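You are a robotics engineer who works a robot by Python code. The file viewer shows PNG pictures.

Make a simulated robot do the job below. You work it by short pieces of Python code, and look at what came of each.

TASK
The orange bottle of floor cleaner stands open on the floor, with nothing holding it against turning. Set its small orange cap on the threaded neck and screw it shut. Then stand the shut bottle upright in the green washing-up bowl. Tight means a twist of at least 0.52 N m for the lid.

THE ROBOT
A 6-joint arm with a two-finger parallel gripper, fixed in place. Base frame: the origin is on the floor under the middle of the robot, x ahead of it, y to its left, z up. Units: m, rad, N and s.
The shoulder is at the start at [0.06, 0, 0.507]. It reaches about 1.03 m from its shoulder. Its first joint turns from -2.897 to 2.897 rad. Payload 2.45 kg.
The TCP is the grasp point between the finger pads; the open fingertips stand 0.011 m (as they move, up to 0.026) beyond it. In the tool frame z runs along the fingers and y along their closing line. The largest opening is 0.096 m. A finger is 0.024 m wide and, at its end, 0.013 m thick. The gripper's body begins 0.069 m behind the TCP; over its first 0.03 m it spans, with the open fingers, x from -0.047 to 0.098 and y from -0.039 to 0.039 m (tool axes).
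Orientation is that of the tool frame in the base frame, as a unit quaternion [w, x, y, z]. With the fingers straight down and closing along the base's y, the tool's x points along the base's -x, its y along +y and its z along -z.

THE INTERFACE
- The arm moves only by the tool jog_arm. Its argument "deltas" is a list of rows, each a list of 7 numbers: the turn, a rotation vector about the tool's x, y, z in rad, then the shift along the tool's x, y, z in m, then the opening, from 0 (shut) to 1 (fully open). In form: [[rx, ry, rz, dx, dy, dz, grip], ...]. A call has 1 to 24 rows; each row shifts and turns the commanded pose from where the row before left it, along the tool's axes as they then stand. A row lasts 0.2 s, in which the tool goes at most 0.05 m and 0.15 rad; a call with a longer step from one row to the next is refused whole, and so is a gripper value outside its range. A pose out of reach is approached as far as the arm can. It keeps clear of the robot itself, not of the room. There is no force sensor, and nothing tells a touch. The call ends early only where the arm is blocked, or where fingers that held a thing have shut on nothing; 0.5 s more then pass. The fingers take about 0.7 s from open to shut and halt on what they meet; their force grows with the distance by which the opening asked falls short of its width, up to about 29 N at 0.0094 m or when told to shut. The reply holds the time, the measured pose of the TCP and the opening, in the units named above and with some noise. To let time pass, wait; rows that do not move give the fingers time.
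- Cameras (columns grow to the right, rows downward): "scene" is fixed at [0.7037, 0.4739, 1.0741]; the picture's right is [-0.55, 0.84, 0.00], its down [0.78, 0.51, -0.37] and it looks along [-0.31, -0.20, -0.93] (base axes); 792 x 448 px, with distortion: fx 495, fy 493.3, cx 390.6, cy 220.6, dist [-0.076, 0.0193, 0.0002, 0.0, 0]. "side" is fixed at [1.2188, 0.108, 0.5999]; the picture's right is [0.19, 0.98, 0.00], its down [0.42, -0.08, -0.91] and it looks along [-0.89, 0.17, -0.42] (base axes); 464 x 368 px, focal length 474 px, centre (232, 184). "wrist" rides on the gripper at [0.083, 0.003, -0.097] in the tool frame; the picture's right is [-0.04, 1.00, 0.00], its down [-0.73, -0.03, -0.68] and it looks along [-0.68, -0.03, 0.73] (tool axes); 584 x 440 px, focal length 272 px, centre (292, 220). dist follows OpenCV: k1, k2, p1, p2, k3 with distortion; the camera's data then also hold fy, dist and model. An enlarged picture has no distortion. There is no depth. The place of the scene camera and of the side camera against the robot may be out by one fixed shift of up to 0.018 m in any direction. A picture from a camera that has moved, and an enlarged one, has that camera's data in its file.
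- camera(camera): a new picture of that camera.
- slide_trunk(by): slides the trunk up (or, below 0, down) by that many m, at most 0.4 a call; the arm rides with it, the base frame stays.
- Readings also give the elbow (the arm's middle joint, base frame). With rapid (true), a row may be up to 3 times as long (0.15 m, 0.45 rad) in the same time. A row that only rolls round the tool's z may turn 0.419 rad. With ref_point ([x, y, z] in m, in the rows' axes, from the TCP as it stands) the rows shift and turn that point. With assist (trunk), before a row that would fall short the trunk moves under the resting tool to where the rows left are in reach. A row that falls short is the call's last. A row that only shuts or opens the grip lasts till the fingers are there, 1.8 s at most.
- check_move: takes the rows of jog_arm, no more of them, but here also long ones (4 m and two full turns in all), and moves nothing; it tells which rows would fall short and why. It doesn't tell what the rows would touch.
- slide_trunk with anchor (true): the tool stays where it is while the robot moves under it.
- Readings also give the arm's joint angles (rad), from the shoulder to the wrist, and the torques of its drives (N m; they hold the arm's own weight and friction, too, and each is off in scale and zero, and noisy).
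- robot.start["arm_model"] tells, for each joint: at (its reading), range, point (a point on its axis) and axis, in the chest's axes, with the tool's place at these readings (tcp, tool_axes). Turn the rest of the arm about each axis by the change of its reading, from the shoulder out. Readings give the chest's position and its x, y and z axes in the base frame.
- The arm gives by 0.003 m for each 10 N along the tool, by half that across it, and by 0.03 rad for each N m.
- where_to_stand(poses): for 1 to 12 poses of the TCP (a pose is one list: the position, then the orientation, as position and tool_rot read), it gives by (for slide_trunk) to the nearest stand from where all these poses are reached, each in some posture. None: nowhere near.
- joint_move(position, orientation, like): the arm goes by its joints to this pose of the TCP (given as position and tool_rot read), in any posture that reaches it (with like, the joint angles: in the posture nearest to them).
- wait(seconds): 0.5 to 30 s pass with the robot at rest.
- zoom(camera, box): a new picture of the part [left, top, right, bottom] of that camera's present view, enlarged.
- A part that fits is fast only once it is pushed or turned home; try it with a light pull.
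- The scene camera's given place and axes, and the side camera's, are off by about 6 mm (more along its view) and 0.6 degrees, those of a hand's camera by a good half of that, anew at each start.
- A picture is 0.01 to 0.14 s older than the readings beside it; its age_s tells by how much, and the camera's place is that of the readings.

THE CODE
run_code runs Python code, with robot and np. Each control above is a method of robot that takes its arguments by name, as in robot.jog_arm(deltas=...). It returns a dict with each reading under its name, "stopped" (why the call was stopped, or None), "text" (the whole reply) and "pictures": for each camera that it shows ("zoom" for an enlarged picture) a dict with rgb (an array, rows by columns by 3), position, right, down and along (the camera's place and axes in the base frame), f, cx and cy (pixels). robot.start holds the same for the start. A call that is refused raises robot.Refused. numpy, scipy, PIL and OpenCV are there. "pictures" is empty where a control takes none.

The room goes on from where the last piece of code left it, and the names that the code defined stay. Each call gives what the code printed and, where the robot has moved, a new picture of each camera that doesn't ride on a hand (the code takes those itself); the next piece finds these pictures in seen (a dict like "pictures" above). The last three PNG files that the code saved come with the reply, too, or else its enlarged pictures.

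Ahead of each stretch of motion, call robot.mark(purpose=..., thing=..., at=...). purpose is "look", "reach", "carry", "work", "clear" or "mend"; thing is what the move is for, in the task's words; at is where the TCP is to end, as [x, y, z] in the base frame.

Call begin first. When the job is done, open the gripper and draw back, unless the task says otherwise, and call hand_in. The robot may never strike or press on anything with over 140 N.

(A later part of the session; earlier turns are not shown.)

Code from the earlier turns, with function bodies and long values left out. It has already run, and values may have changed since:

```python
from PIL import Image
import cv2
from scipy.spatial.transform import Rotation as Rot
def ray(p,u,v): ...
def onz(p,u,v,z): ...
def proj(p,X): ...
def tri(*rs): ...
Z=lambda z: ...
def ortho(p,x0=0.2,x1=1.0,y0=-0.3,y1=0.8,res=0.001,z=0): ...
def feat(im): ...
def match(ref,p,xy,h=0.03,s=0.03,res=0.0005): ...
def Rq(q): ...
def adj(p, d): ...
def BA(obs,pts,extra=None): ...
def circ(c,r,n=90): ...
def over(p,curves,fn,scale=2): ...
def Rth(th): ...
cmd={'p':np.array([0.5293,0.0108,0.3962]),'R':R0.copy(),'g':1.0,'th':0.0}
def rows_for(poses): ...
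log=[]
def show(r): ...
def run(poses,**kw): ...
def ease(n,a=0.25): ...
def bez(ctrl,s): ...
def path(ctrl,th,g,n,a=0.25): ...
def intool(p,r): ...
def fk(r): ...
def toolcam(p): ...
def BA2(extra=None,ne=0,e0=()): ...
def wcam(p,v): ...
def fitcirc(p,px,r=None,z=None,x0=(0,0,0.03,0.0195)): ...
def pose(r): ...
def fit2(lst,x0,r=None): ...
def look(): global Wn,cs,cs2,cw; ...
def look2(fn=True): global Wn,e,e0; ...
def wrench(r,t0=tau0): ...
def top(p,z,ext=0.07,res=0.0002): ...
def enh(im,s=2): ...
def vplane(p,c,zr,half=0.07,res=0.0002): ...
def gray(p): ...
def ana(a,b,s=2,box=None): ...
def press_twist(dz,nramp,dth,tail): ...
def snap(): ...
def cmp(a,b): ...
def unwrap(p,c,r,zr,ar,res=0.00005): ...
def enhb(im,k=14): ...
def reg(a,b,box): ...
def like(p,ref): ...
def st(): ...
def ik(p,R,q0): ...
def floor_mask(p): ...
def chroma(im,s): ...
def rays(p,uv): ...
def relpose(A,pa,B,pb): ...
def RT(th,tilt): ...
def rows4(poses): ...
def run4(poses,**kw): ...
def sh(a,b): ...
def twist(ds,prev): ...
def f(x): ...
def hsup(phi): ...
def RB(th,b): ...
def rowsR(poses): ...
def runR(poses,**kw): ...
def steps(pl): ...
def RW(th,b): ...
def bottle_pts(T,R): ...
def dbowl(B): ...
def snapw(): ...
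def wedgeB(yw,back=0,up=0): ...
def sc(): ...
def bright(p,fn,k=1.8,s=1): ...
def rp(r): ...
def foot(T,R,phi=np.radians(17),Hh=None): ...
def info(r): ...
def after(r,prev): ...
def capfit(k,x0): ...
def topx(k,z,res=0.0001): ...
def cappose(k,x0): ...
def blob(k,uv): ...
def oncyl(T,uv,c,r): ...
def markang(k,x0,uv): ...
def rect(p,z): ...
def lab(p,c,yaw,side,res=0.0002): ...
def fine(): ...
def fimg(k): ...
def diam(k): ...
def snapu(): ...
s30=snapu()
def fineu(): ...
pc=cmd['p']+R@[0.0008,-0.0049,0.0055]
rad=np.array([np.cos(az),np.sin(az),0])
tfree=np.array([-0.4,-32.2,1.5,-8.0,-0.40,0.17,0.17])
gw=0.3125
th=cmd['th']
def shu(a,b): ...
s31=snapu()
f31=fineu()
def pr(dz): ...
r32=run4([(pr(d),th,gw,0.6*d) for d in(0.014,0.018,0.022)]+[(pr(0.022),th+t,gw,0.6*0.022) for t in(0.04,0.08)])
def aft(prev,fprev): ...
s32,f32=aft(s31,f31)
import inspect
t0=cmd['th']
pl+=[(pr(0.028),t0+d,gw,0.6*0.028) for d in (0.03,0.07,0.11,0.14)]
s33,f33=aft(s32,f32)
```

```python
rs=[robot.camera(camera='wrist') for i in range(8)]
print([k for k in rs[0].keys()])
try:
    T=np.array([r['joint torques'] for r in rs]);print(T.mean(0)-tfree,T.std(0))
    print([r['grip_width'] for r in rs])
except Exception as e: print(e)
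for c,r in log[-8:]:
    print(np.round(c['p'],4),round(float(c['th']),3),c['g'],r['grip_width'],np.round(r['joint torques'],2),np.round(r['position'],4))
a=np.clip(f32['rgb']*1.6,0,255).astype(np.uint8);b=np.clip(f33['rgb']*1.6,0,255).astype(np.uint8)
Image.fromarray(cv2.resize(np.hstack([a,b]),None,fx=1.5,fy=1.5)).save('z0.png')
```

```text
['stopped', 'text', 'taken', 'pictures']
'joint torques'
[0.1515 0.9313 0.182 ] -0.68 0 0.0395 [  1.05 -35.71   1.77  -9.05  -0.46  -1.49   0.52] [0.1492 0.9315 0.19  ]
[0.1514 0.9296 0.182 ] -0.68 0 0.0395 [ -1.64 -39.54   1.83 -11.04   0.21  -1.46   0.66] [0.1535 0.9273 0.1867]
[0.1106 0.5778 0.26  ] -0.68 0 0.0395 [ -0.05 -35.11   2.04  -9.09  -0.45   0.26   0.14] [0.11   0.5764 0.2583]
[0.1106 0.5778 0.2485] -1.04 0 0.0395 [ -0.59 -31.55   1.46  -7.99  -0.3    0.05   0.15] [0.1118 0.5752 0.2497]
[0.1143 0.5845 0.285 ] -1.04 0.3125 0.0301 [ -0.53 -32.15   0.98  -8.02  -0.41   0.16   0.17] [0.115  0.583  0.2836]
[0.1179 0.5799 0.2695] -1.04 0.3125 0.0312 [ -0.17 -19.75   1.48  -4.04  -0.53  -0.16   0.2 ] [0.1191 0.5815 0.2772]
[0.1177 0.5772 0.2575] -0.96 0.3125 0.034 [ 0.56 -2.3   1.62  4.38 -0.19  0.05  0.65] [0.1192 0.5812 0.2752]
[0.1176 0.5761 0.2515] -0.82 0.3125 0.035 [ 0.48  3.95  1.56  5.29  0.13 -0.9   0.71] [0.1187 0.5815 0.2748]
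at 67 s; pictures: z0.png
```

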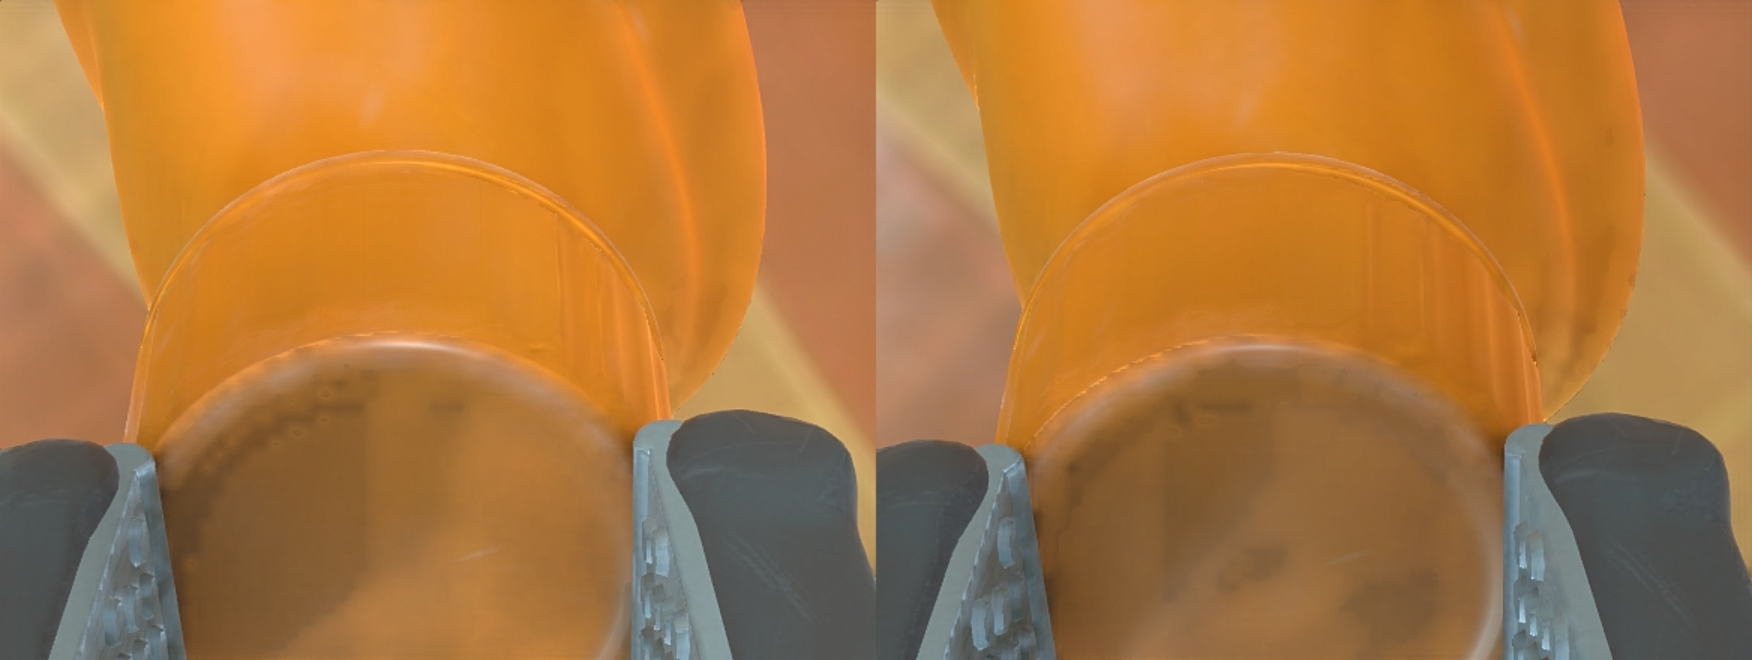

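```python
def pr2(dz): return pr(dz)-rad*0.0006*np.clip((dz-0.028)/0.005,0,1)
robot.mark(purpose='work',thing='small orange cap',at=[float(v) for v in pr2(0.033)])
t0=cmd['th']
pl=[(pr2(dz),t0,gw,0.6*dz) for dz in (0.030,0.0315,0.033)]
pl+=[(pr2(0.033),t0+d,gw,0.6*0.033) for d in (0.03,0.07,0.11,0.14)]
r34=run4(pl)
s34,f34=aft(s33,f33)
print(r34['chest axes'],r34['chest position'])
```

```text
t 68.8 stop None pos [0.1189, 0.5801, 0.2764] err mm [ 1.5  5.6 29.9] rot err [-0.015  -0.0167 -0.0375] w 0.0364 
  q [-1.47, 0.775, 0.0, 1.716, -0.002, 0.651, 0.752] tau [0.43, 10.22, 1.95, 9.29, 0.0, 0.14, 0.85]
  dtau [ 0.83 42.42 17.29  0.4  -0.03  0.68]
side: cap [-0.29  0.19  0.86] label [-6.19 -0.49  0.76]  scene: cap [-3.12 -4.43  0.68]
[[1.0, 0.0, 0.0006], [0.0, 1.0, 0.0027], [-0.0006, -0.0027, 1.0]] [-0.0003, -0.0004, 0.5063]
at 69 s; pictures: scene, side, z0.png, z1.png, z2.png
```

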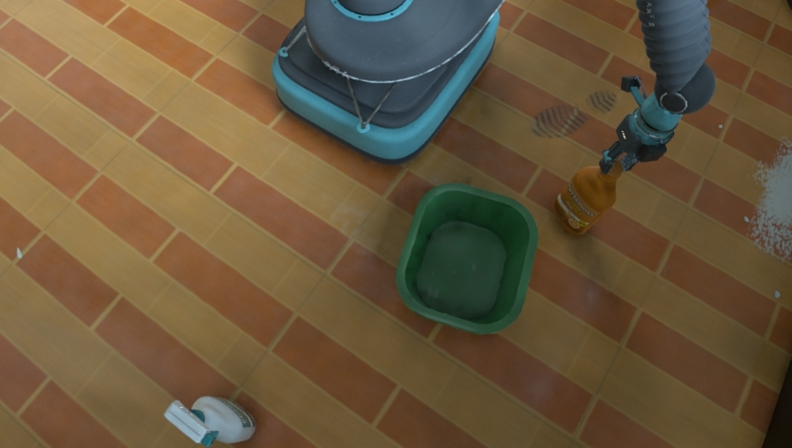

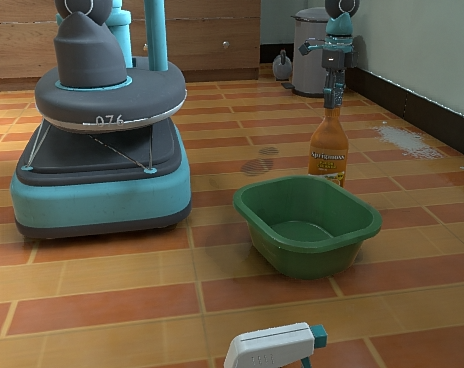

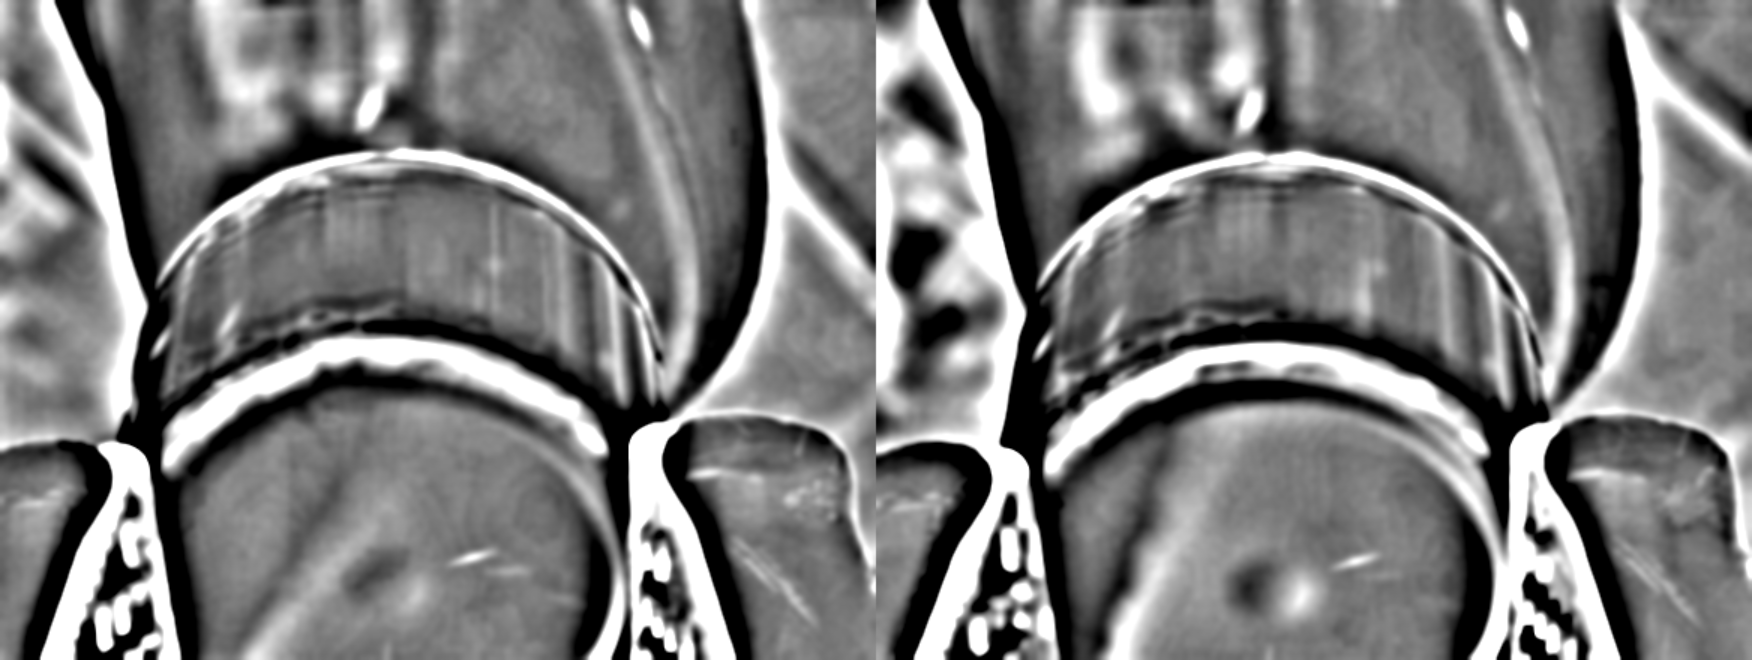

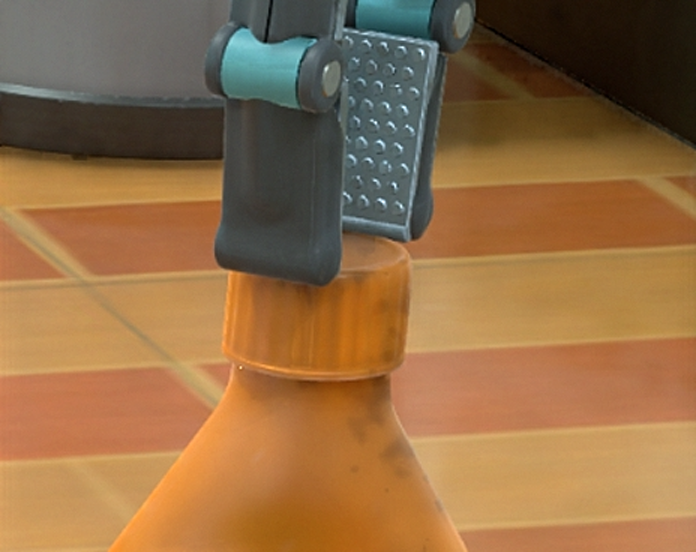

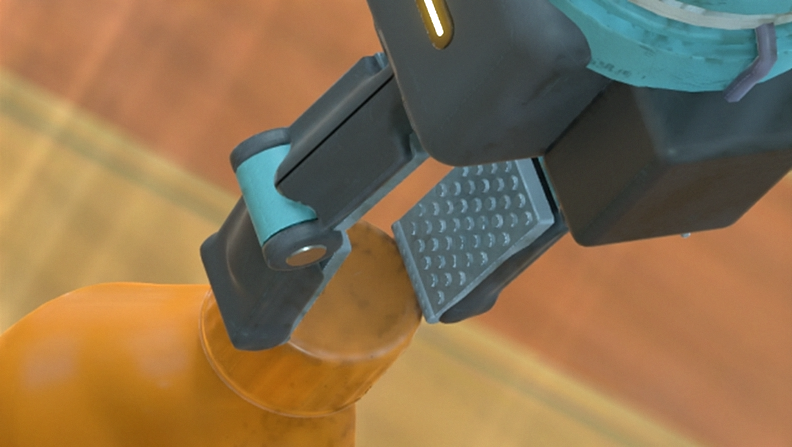

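```python
names=['s19','s20','s21','s22','s23','s25','s27','s28']
for n in names: print(n,list(globals()[n].keys()),globals()[n]['k']['rgb'].shape)
def enh(k):
    g=k['rgb'].astype(np.float32)[...,2];d=cv2.GaussianBlur(g,(0,0),2)-cv2.GaussianBlur(g,(0,0),12);return np.clip(128+d*18,0,255).astype(np.uint8)
ims=[]
for n in names:
    im=enh(globals()[n]['k']).copy();cv2.putText(im,n,(10,30),0,1,255,2);ims.append(im)
Image.fromarray(np.vstack([np.hstack(ims[:4]),np.hstack(ims[4:])])).save('z0.png')
```

```text
s19 ['k', 'm', 'W', 's'] (440, 584, 3)
s20 ['k', 'm', 'W', 's'] (440, 584, 3)
s21 ['k', 'm', 'W', 's'] (440, 584, 3)
s22 ['k', 'm', 'W', 's'] (440, 584, 3)
s23 ['k', 'm', 'W', 's'] (440, 584, 3)
s25 ['k', 'm', 'W', 's'] (440, 584, 3)
s27 ['k', 'm', 'W', 's'] (440, 584, 3)
s28 ['k', 'm', 'W', 'e', 's'] (440, 584, 3)
at 69 s; pictures: none, as the robot has not moved
```

```python
import os
print(os.getcwd())
Image.fromarray(np.vstack([np.hstack(ims[:2]),np.hstack(ims[2:4])])).save('z0.png')
Image.fromarray(np.vstack([np.hstack(ims[4:6]),np.hstack(ims[6:8])])).save('z1.png')
```

```text
/workdir/runs/start0
at 69 s; pictures: z0.png, z1.png
```

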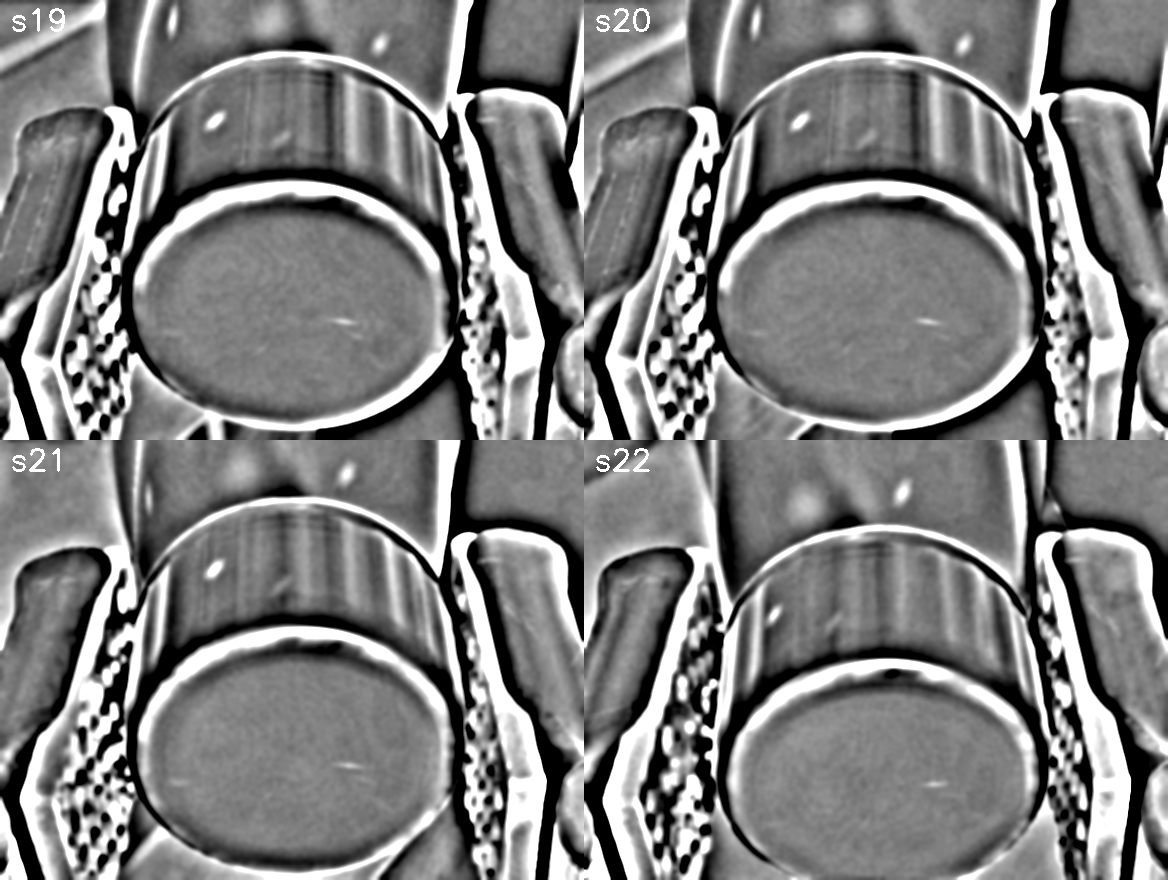

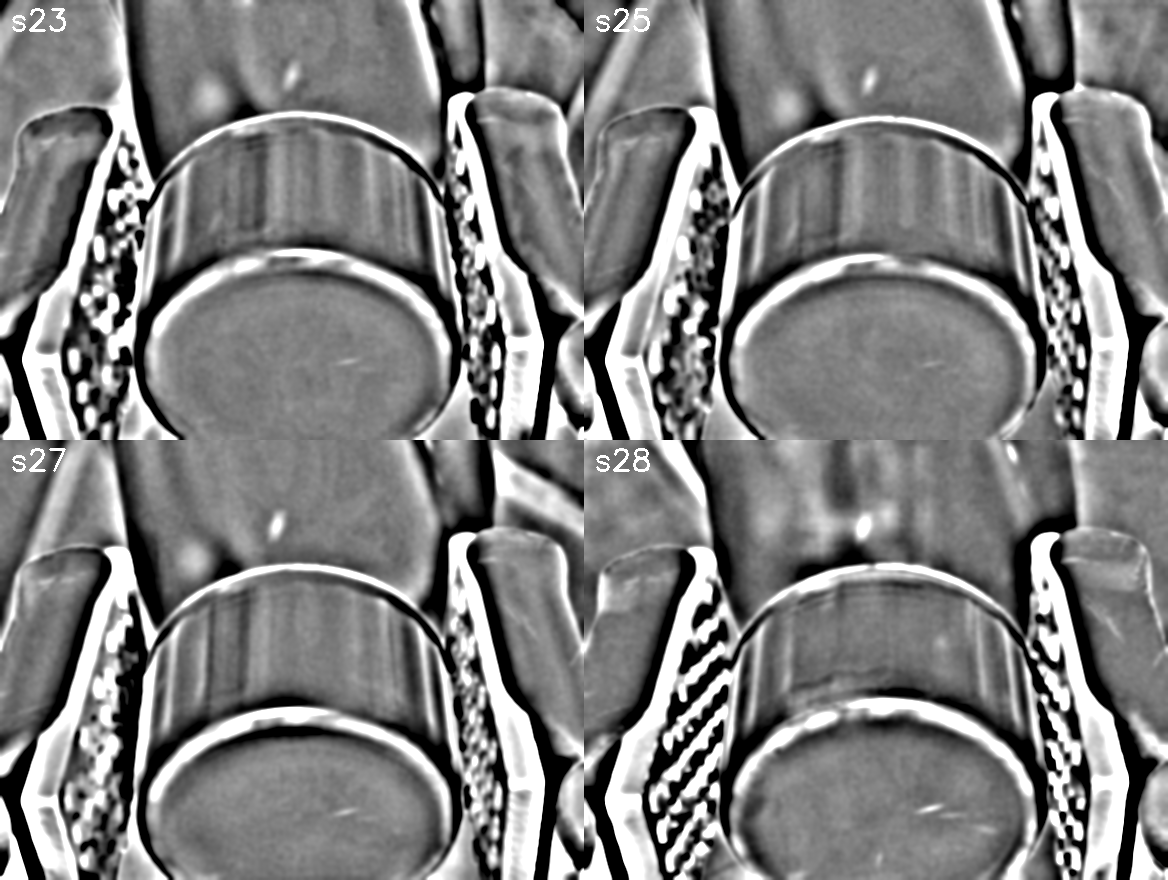

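```python
def dog(k):
    g=k['rgb'][...,2].astype(np.float32);return cv2.GaussianBlur(g,(0,0),2)-cv2.GaussianBlur(g,(0,0),12)
def cen(d,p,w=11):
    x,y=p
    for it in range(4):
        x0,y0=int(round(x)),int(round(y));P=d[max(y0-w,0):y0+w+1,x0-w:x0+w+1];P=np.clip(P-0.5*P.max(),0,None)
        yy,xx=np.mgrid[max(y0-w,0):y0+w+1,x0-w:x0+w+1];x=(P*xx).sum()/P.sum();y=(P*yy).sum()/P.sum()
    return np.round([x,y],1)
marks={'sh1':(372/1.5,105/1.5),'sh2':(641/1.5,26/1.5),'sh3':(621/1.5,209/1.5),'top':(478/1.5,557/1.5),'side':(232/1.5,321/1.5)}
for n in ('f31','f32','f33','f34'):
    d=dog(globals()[n]);print(n,{m:tuple(cen(d,p,14 if m=='top' else 9)) for m,p in marks.items()})
Image.fromarray(np.vstack([np.hstack([fimg(f31),fimg(f32)]),np.hstack([fimg(f33),fimg(f34)])])).save('z0.png')
print({k:v for k,v in f34.items() if k!='rgb'})
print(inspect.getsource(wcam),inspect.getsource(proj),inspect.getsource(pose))
```

```text
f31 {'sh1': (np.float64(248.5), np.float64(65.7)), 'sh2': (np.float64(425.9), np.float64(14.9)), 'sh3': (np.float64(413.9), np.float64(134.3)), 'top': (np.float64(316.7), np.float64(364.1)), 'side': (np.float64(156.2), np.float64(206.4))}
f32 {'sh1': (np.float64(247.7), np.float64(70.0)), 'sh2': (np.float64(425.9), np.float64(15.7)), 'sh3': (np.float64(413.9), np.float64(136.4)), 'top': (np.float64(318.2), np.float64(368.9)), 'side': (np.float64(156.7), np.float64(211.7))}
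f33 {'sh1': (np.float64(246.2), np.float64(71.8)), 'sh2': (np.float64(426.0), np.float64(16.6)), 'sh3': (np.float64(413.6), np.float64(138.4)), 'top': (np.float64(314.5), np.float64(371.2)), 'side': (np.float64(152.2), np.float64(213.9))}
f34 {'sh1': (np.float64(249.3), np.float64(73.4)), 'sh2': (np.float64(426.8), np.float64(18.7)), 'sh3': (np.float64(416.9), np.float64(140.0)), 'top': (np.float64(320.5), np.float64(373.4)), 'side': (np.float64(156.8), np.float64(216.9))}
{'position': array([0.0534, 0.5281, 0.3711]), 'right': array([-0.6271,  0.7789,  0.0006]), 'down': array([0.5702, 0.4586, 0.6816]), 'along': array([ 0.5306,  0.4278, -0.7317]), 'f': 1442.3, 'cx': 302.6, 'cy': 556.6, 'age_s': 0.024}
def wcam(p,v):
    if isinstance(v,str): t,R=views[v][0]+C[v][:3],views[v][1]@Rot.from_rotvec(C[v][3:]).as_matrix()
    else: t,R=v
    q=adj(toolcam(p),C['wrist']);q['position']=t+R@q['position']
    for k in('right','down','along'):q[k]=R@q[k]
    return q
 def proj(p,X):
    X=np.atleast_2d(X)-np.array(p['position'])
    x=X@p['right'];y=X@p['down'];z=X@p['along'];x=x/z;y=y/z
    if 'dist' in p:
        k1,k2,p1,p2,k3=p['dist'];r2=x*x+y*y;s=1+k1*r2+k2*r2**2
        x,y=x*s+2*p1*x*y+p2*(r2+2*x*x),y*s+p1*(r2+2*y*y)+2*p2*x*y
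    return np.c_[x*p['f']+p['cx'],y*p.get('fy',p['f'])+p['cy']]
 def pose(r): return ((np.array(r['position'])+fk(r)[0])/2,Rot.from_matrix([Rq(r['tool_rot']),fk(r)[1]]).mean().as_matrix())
at 69 s; pictures: z0.png
```

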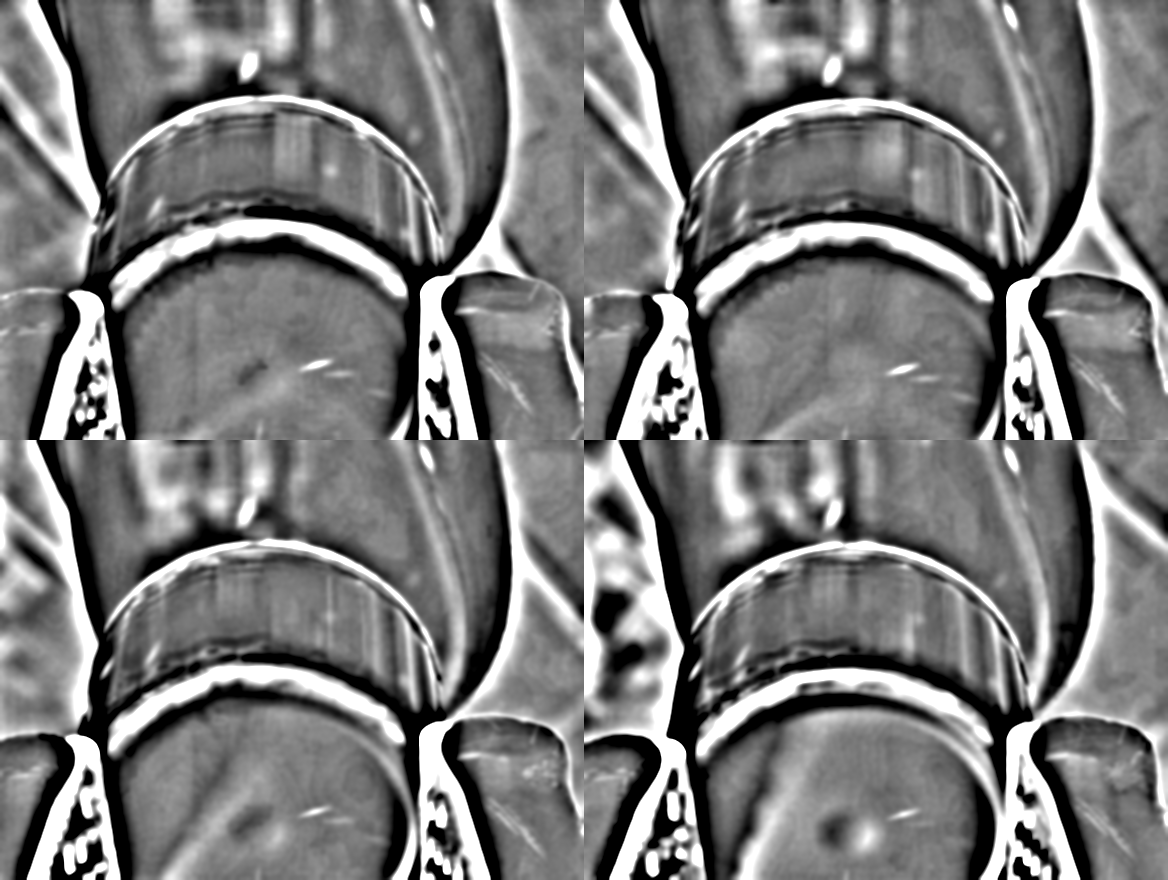

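```python
from scipy.optimize import least_squares
from scipy.ndimage import map_coordinates
pics={n:globals()[n]['k'] for n in ('s20','s21','s22','s23','s25','s27','s28')};pics['f31']=f31;pics['f34']=f34
for n in ('f1','f2','f3'):
    v=globals()[n];print(n,type(v),(v['rgb'].shape,np.round(v['position'],3),v['f']) if isinstance(v,dict) and 'rgb' in v else '')
I3=(np.zeros(3),np.eye(3))
def capR(x): return Rot.from_rotvec([x[3],x[4],0]).as_matrix()
def cappt(x,r,h,a):
    a=np.asarray(a,float);return x[:3]+np.c_[r*np.cos(a),r*np.sin(a),h+0*a]@capR(x).T
tiles=[]
for n,p in pics.items():
    im=np.clip(p['rgb'].astype(np.float32)*1.7,0,255).astype(np.uint8).copy();cv2.putText(im,n,(10,30),0,1,(255,255,255),2);tiles.append(im)
Image.fromarray(np.vstack([np.hstack(tiles[0:3]),np.hstack(tiles[3:6])])).save('z0.png')
c=wcam(pics['s20'],I3);print({k:v for k,v in c.items() if k!='rgb'})
```

```text
f1 <class 'dict'> ((368, 464, 3), array([1.219, 0.108, 0.6  ]), 2563.8)
f2 <class 'dict'> ((368, 464, 3), array([1.219, 0.108, 0.6  ]), 2563.8)
f3 <class 'dict'> ((368, 464, 3), array([1.219, 0.108, 0.6  ]), 3663.6)
{'position': array([ 0.0858,  0.0066, -0.0946]), 'right': array([-0.0429,  0.999 , -0.0041]), 'down': array([-0.7386, -0.0344, -0.6733]), 'along': array([-0.6728, -0.0258,  0.7394]), 'f': 1140.1, 'cx': 321.3, 'cy': 314.3, 'age_s': 0.036}
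at 69 s; pictures: z0.png
```

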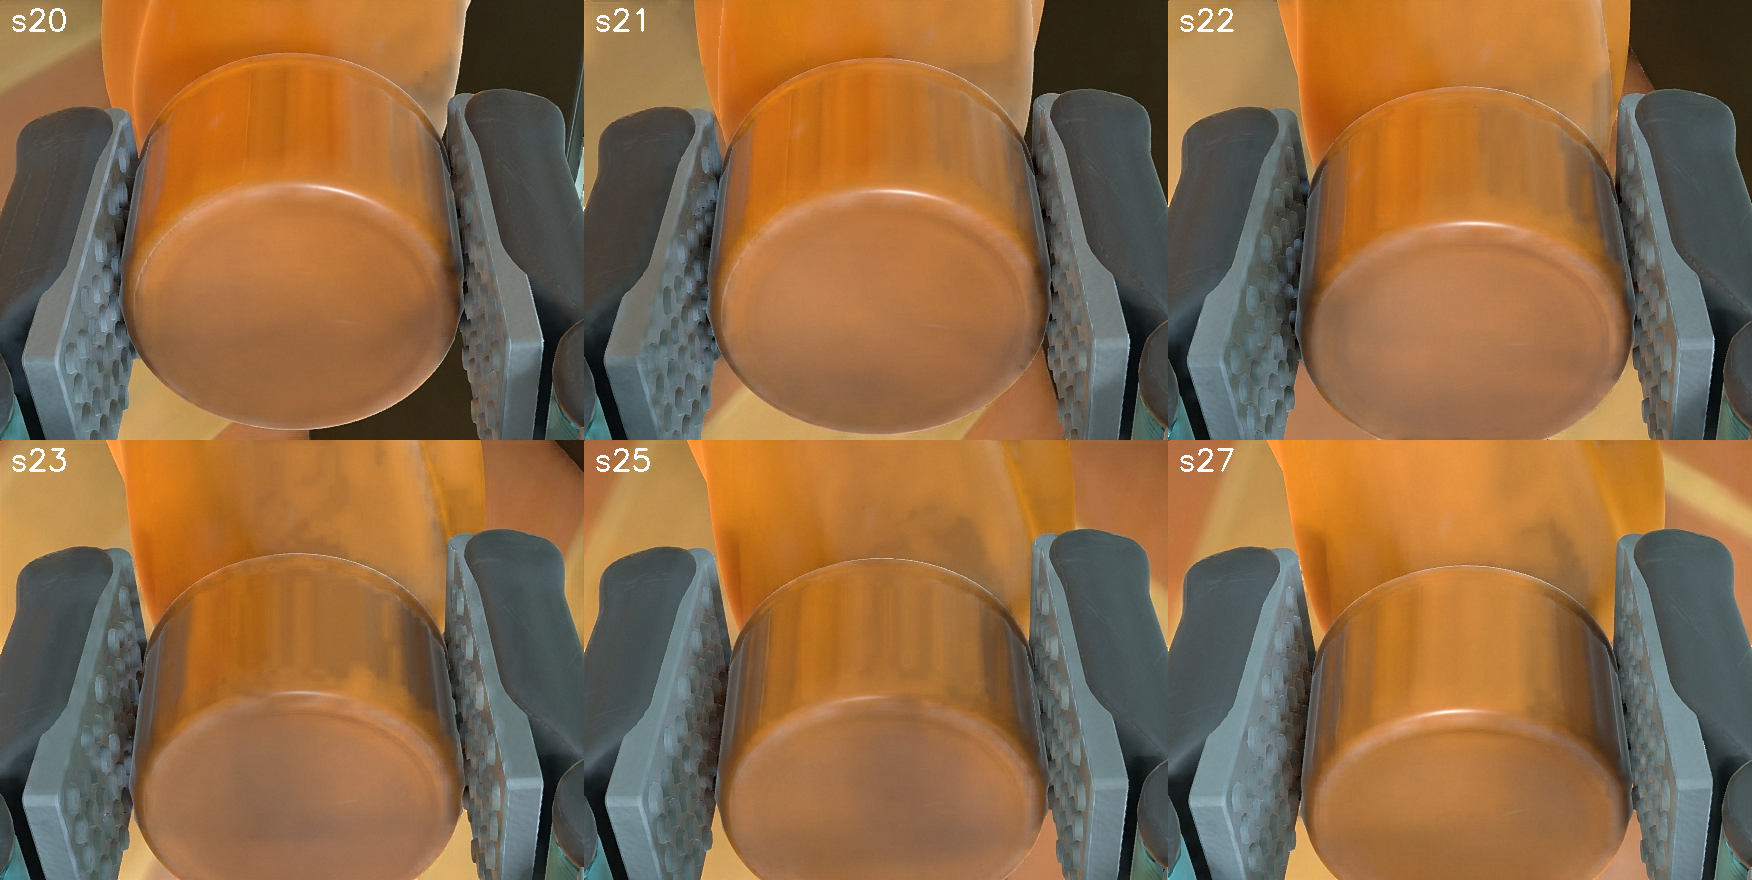

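```python
from scipy.optimize import minimize
def ridge(k,s):
    g=k['rgb'][...,2].astype(np.float32);d=cv2.GaussianBlur(g,(0,0),1.5)-cv2.GaussianBlur(g,(0,0),7);return cv2.GaussianBlur(np.tanh(d/5),(0,0),s)
aa=np.linspace(-1.1,1.1,60)
init={'s20':((293,54),(294,186)),'s21':((297,59),(298,192)),'s22':((296,87),(299,224)),'s23':((297,114),(298,256)),'s25':((297,119),(298,260)),'s27':((298,126),(299,273)),'s28':((299,127),(301,263)),'f31':((270,97),(265,225)),'f34':((271,106),(266,237))}
fits={}
for n,p in pics.items():
    c=wcam(p,I3)
    def r0(x):
        X=np.r_[x,0,0];return np.r_[proj(c,cappt(X,0.0195,0.0235,[0.04]))[0]-init[n][0],proj(c,cappt(X,0.019,0.0005,[0.04]))[0]-init[n][1], (x[0]-0)*100]
    x=np.r_[least_squares(r0,[0,0,0]).x,0,0]
    for s in (4,2,1):
        D=ridge(p,s)
        def cost(y):
            X=y*np.array([1e-3,1e-3,1e-3,0.03,0.03]);v=0
            for r_,h in ((0.0195,0.0235),(0.019,0.0005)):
                uv=proj(c,cappt(X,r_,h,aa));v+=map_coordinates(D,[uv[:,1],uv[:,0]],order=1).mean()
            return -v+0.01*(y[3]**2+0.2*y[4]**2)
        x=minimize(cost,x/np.array([1e-3,1e-3,1e-3,0.03,0.03]),method='Powell').x*np.array([1e-3,1e-3,1e-3,0.03,0.03])
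    fits[n]=x;print(n,np.round(x,4))
tiles=[]
for n,p in pics.items():
    c=wcam(p,I3);im=cv2.cvtColor(enh(p),cv2.COLOR_GRAY2RGB)
    for r_,h in ((0.0195,0.0235),(0.019,0.0005)):
        for u in proj(c,cappt(fits[n],r_,h,np.linspace(-3.14,3.14,80))): cv2.circle(im,(int(round(u[0])),int(round(u[1]))),2,(255,0,0),-1)
    tiles.append(im)
Image.fromarray(np.vstack([np.hstack(tiles[i:i+3]) for i in (0,3,6)])).save('z0.png')
```

```text
s20 [-0.0131 -0.0007  0.0196 -0.0227  0.2063]
s21 [-0.0002  0.0015 -0.0024  0.076   0.0613]
s22 [ 0.001   0.0011 -0.0101  0.0263  0.0152]
s23 [ 0.0006  0.0005 -0.0147 -0.0419  0.0216]
s25 [-0.0017  0.0014 -0.0124  0.0161  0.0438]
s27 [ 0.001   0.0013 -0.0178 -0.0203  0.031 ]
s28 [-0.0035  0.003  -0.0102  0.0162  0.0091]
f31 [-0.0005 -0.0007  0.0259 -0.0117  0.066 ]
f34 [ 0.0024 -0.0001  0.0185 -0.0006  0.0351]
at 69 s; pictures: z0.png
```

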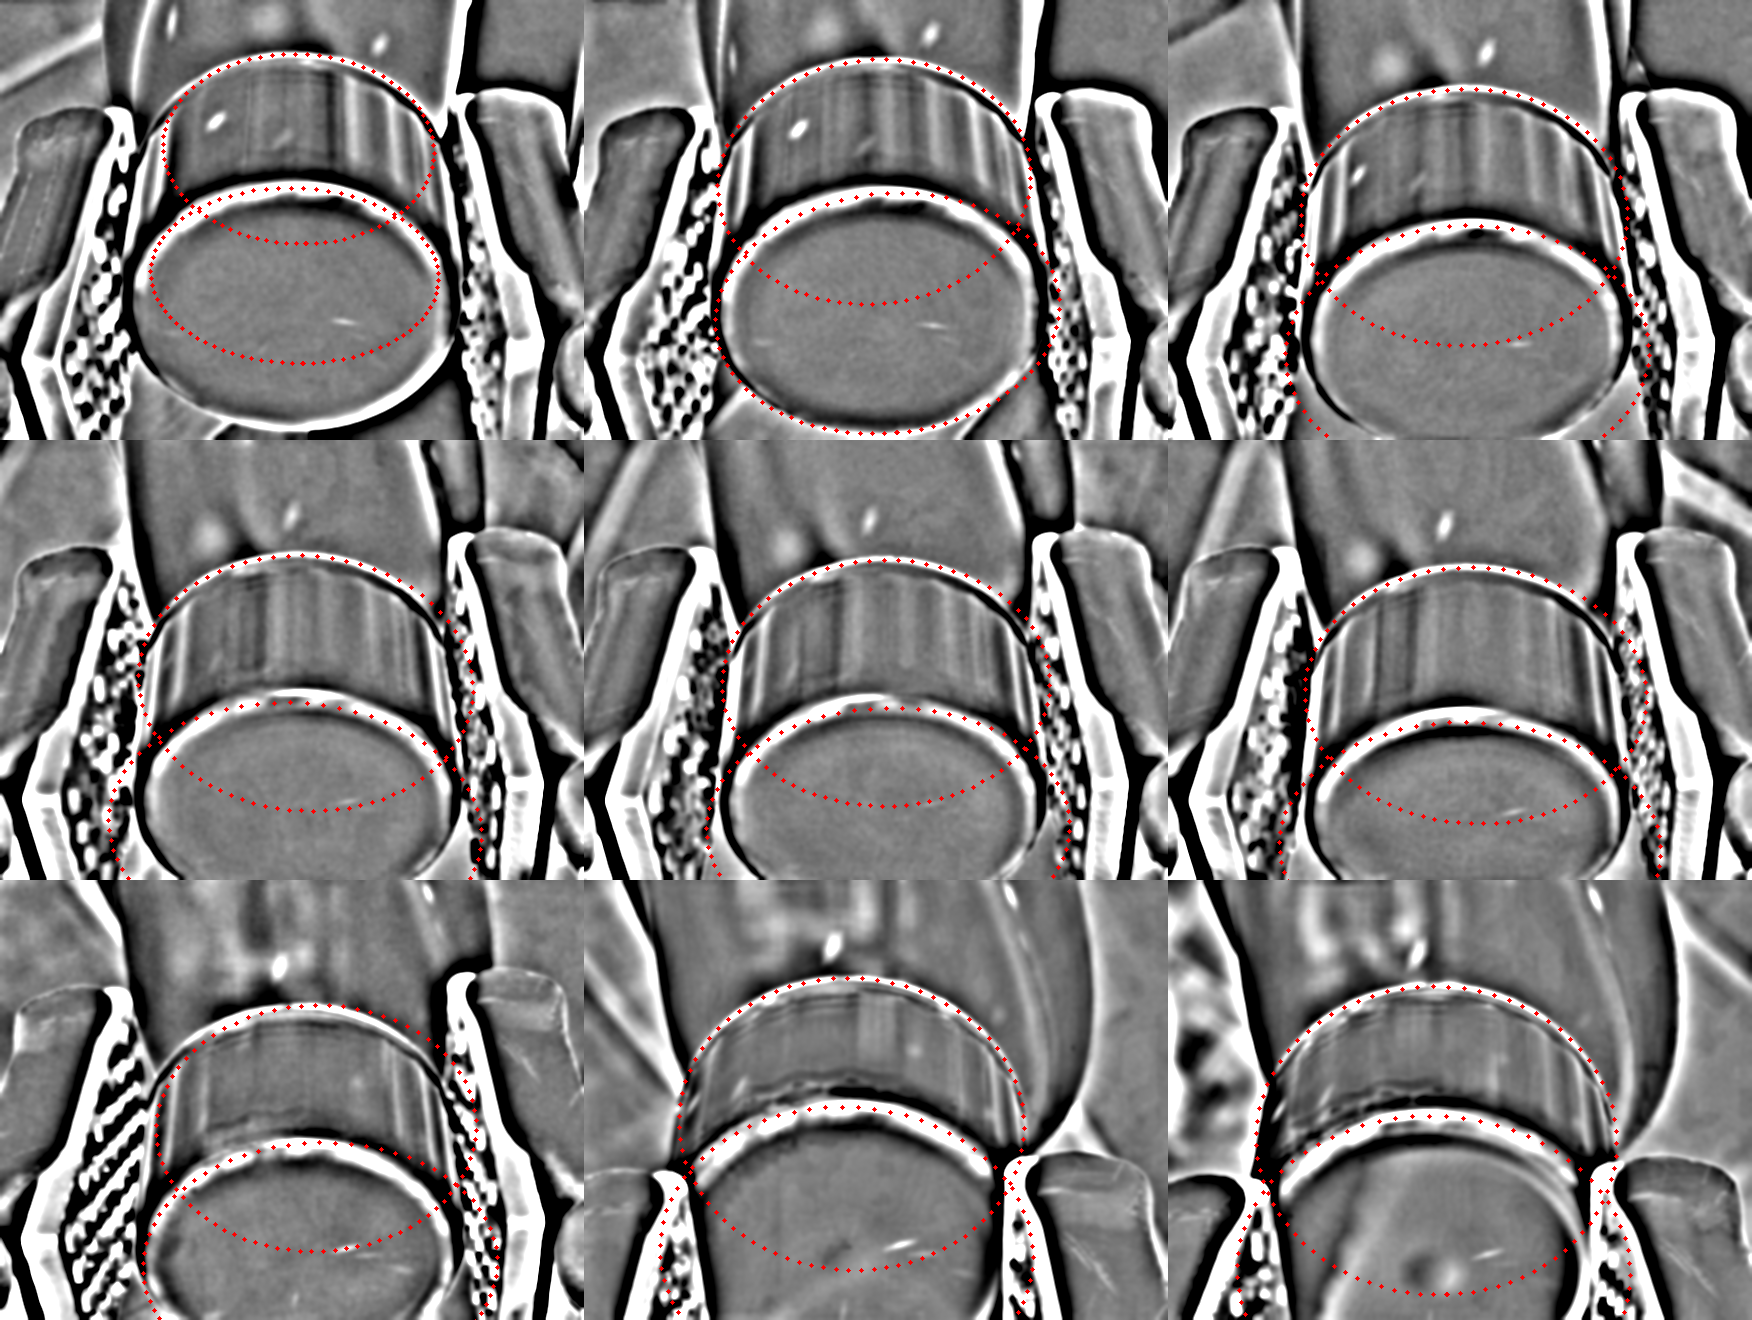

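```python
wid={'s20':(122,464),'s21':(125,466),'s22':(128,466),'s23':(131,464),'s25':(131,464),'s27':(132,464),'s28':(134,467)}
full=np.linspace(-np.pi,np.pi,360)
fits={}
for n,p in pics.items():
    c=wcam(p,I3)
    def r0(X):
        b=proj(c,cappt(X,0.0195,0.0235,full));t=proj(c,cappt(X,0.0188,0.0005,full));s=proj(c,cappt(X,0.0195,0.002,full))
        e=[b[:,1].min()-init[n][0][1],t[:,1].min()-init[n][1][1],X[3]*200,X[4]*40]
        if n in wid: e+=[s[:,0].min()-wid[n][0],s[:,0].max()-wid[n][1]]
        else: e+=[b[b[:,1].argmin(),0]-init[n][0][0],(X[2]-0.0235)*2000]
        return e
    x=least_squares(r0,np.zeros(5),diff_step=None,x_scale=1e-3).x
    D=ridge(p,1.5);sc=np.array([1e-3,1e-3,1e-3,0.03,0.03]);x0=x.copy()
    def cost(y):
        X=x0+y*sc;uv=proj(c,cappt(X,0.0195,0.0235,aa));return -map_coordinates(D,[uv[:,1],uv[:,0]],order=1).mean()+0.02*(y@y)
    x=x0+minimize(cost,np.zeros(5),method='Nelder-Mead',options=dict(initial_simplex=np.vstack([np.zeros(5),np.eye(5)*0.3]))).x*sc
    fits[n]=x;print(n,np.round(x,4))
A=np.linspace(-1.2,1.2,961)
rows=[]
for n,p in pics.items():
    c=wcam(p,I3);D=enh(p).astype(np.float32);L=[]
    for r_,h in [(0.0205,h) for h in np.linspace(0.040,0.026,30)]+[(0.0195,h) for h in np.linspace(0.021,0.003,70)]+[(r_,0) for r_ in np.linspace(0.016,0.004,30)]:
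        uv=proj(c,cappt(fits[n],r_,h,A+(1.5 if h==0 else 0)));L.append(map_coordinates(D,[uv[:,1],uv[:,0]],order=1))
    L=np.array(L);L[30:100]=128+1.6*(L[30:100]-np.median(L[30:100],0))
    im=cv2.cvtColor(np.clip(L,0,255).astype(np.uint8),cv2.COLOR_GRAY2RGB);cv2.putText(im,n,(5,22),0,0.7,(255,0,0),2);im[-1]=(255,0,0);im[-6:,::40]=(255,255,0);rows.append(im)
Image.fromarray(np.vstack(rows)).save('z0.png')
```

```text
s20 [-0.0013 -0.      0.0004  0.0017  0.0783]
s21 [-0.002   0.0002  0.0004  0.0047  0.0816]
s22 [-0.0051  0.0003 -0.0007  0.0098  0.0854]
s23 [-0.0085  0.0003 -0.0013  0.0128  0.0942]
s25 [-0.0089  0.0003 -0.0015  0.0101  0.0816]
s27 [-0.0098  0.0003 -0.0021  0.0147  0.1154]
s28 [-0.0093  0.0003 -0.0023  0.014   0.0756]
f31 [ 0.0009 -0.0002  0.0234  0.0103  0.0402]
f34 [-0.0001 -0.0001  0.0235  0.0088  0.0563]
at 69 s; pictures: z0.png
```

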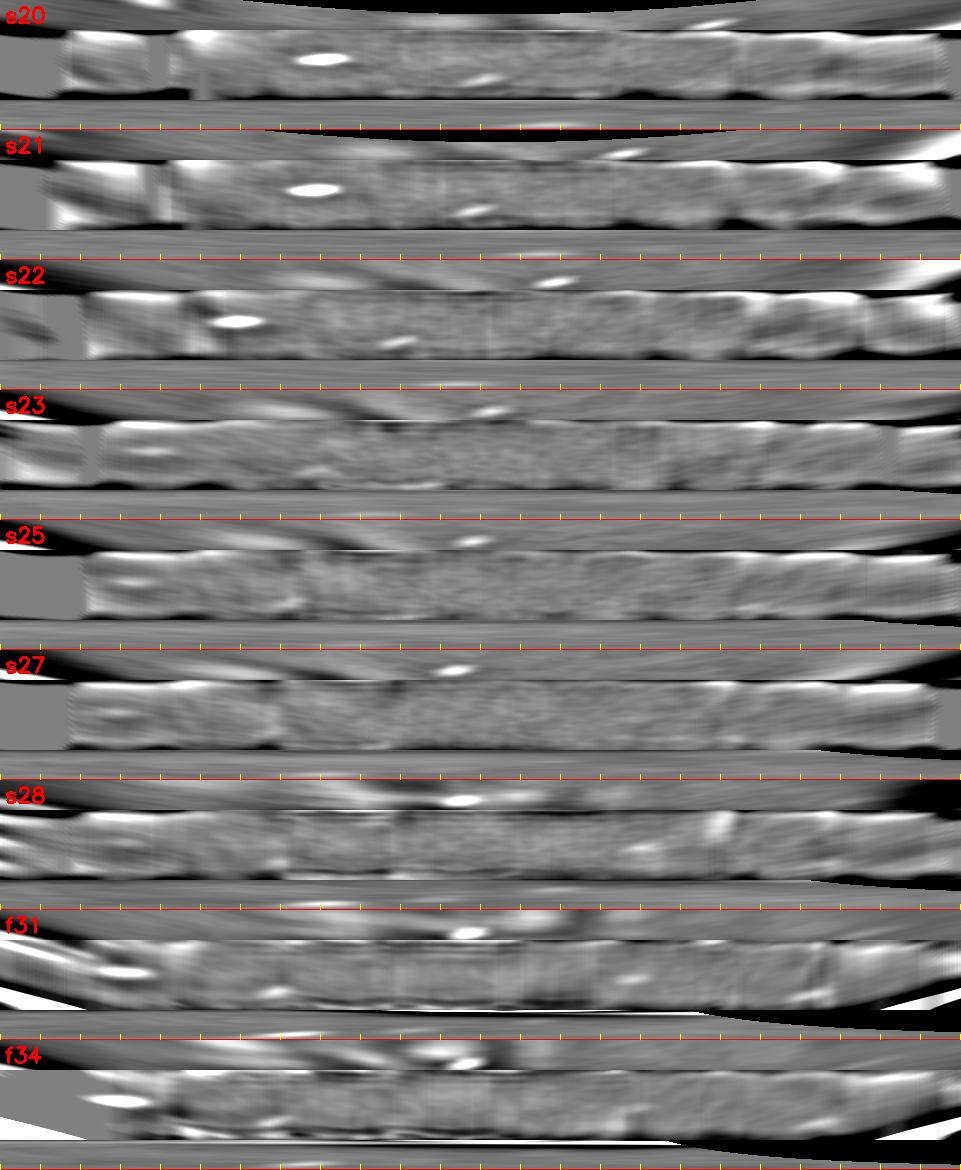

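```python
robot.mark(purpose='work',thing='small orange cap',at=[float(v) for v in pr2(0.033)])
t0=cmd['th']
pl=[(pr2(0.033),t0-d,gw,0.6*0.033) for d in (0.05,0.11,0.16)]
r35=run4(pl)
s35,f35=aft(s34,f34)
```

```text
t 69.6 stop None pos [0.1191, 0.5801, 0.2764] err mm [ 1.7  5.6 29.9] rot err [-0.0103 -0.0195  0.0318] w 0.0364 
  q [-1.47, 0.773, 0.0, 1.717, -0.005, 0.651, 0.665] tau [-1.18, 10.47, 1.98, 8.57, -1.02, 0.31, -0.7]
  dtau [-0.78 42.67 16.57 -0.62  0.14 -0.87]
side: cap [0.44 0.4  0.9 ] label [3.42 0.5  0.9 ]  scene: cap [0.08 3.52 0.81]
at 70 s; pictures: scene, side, z0.png, z1.png, z2.png
```

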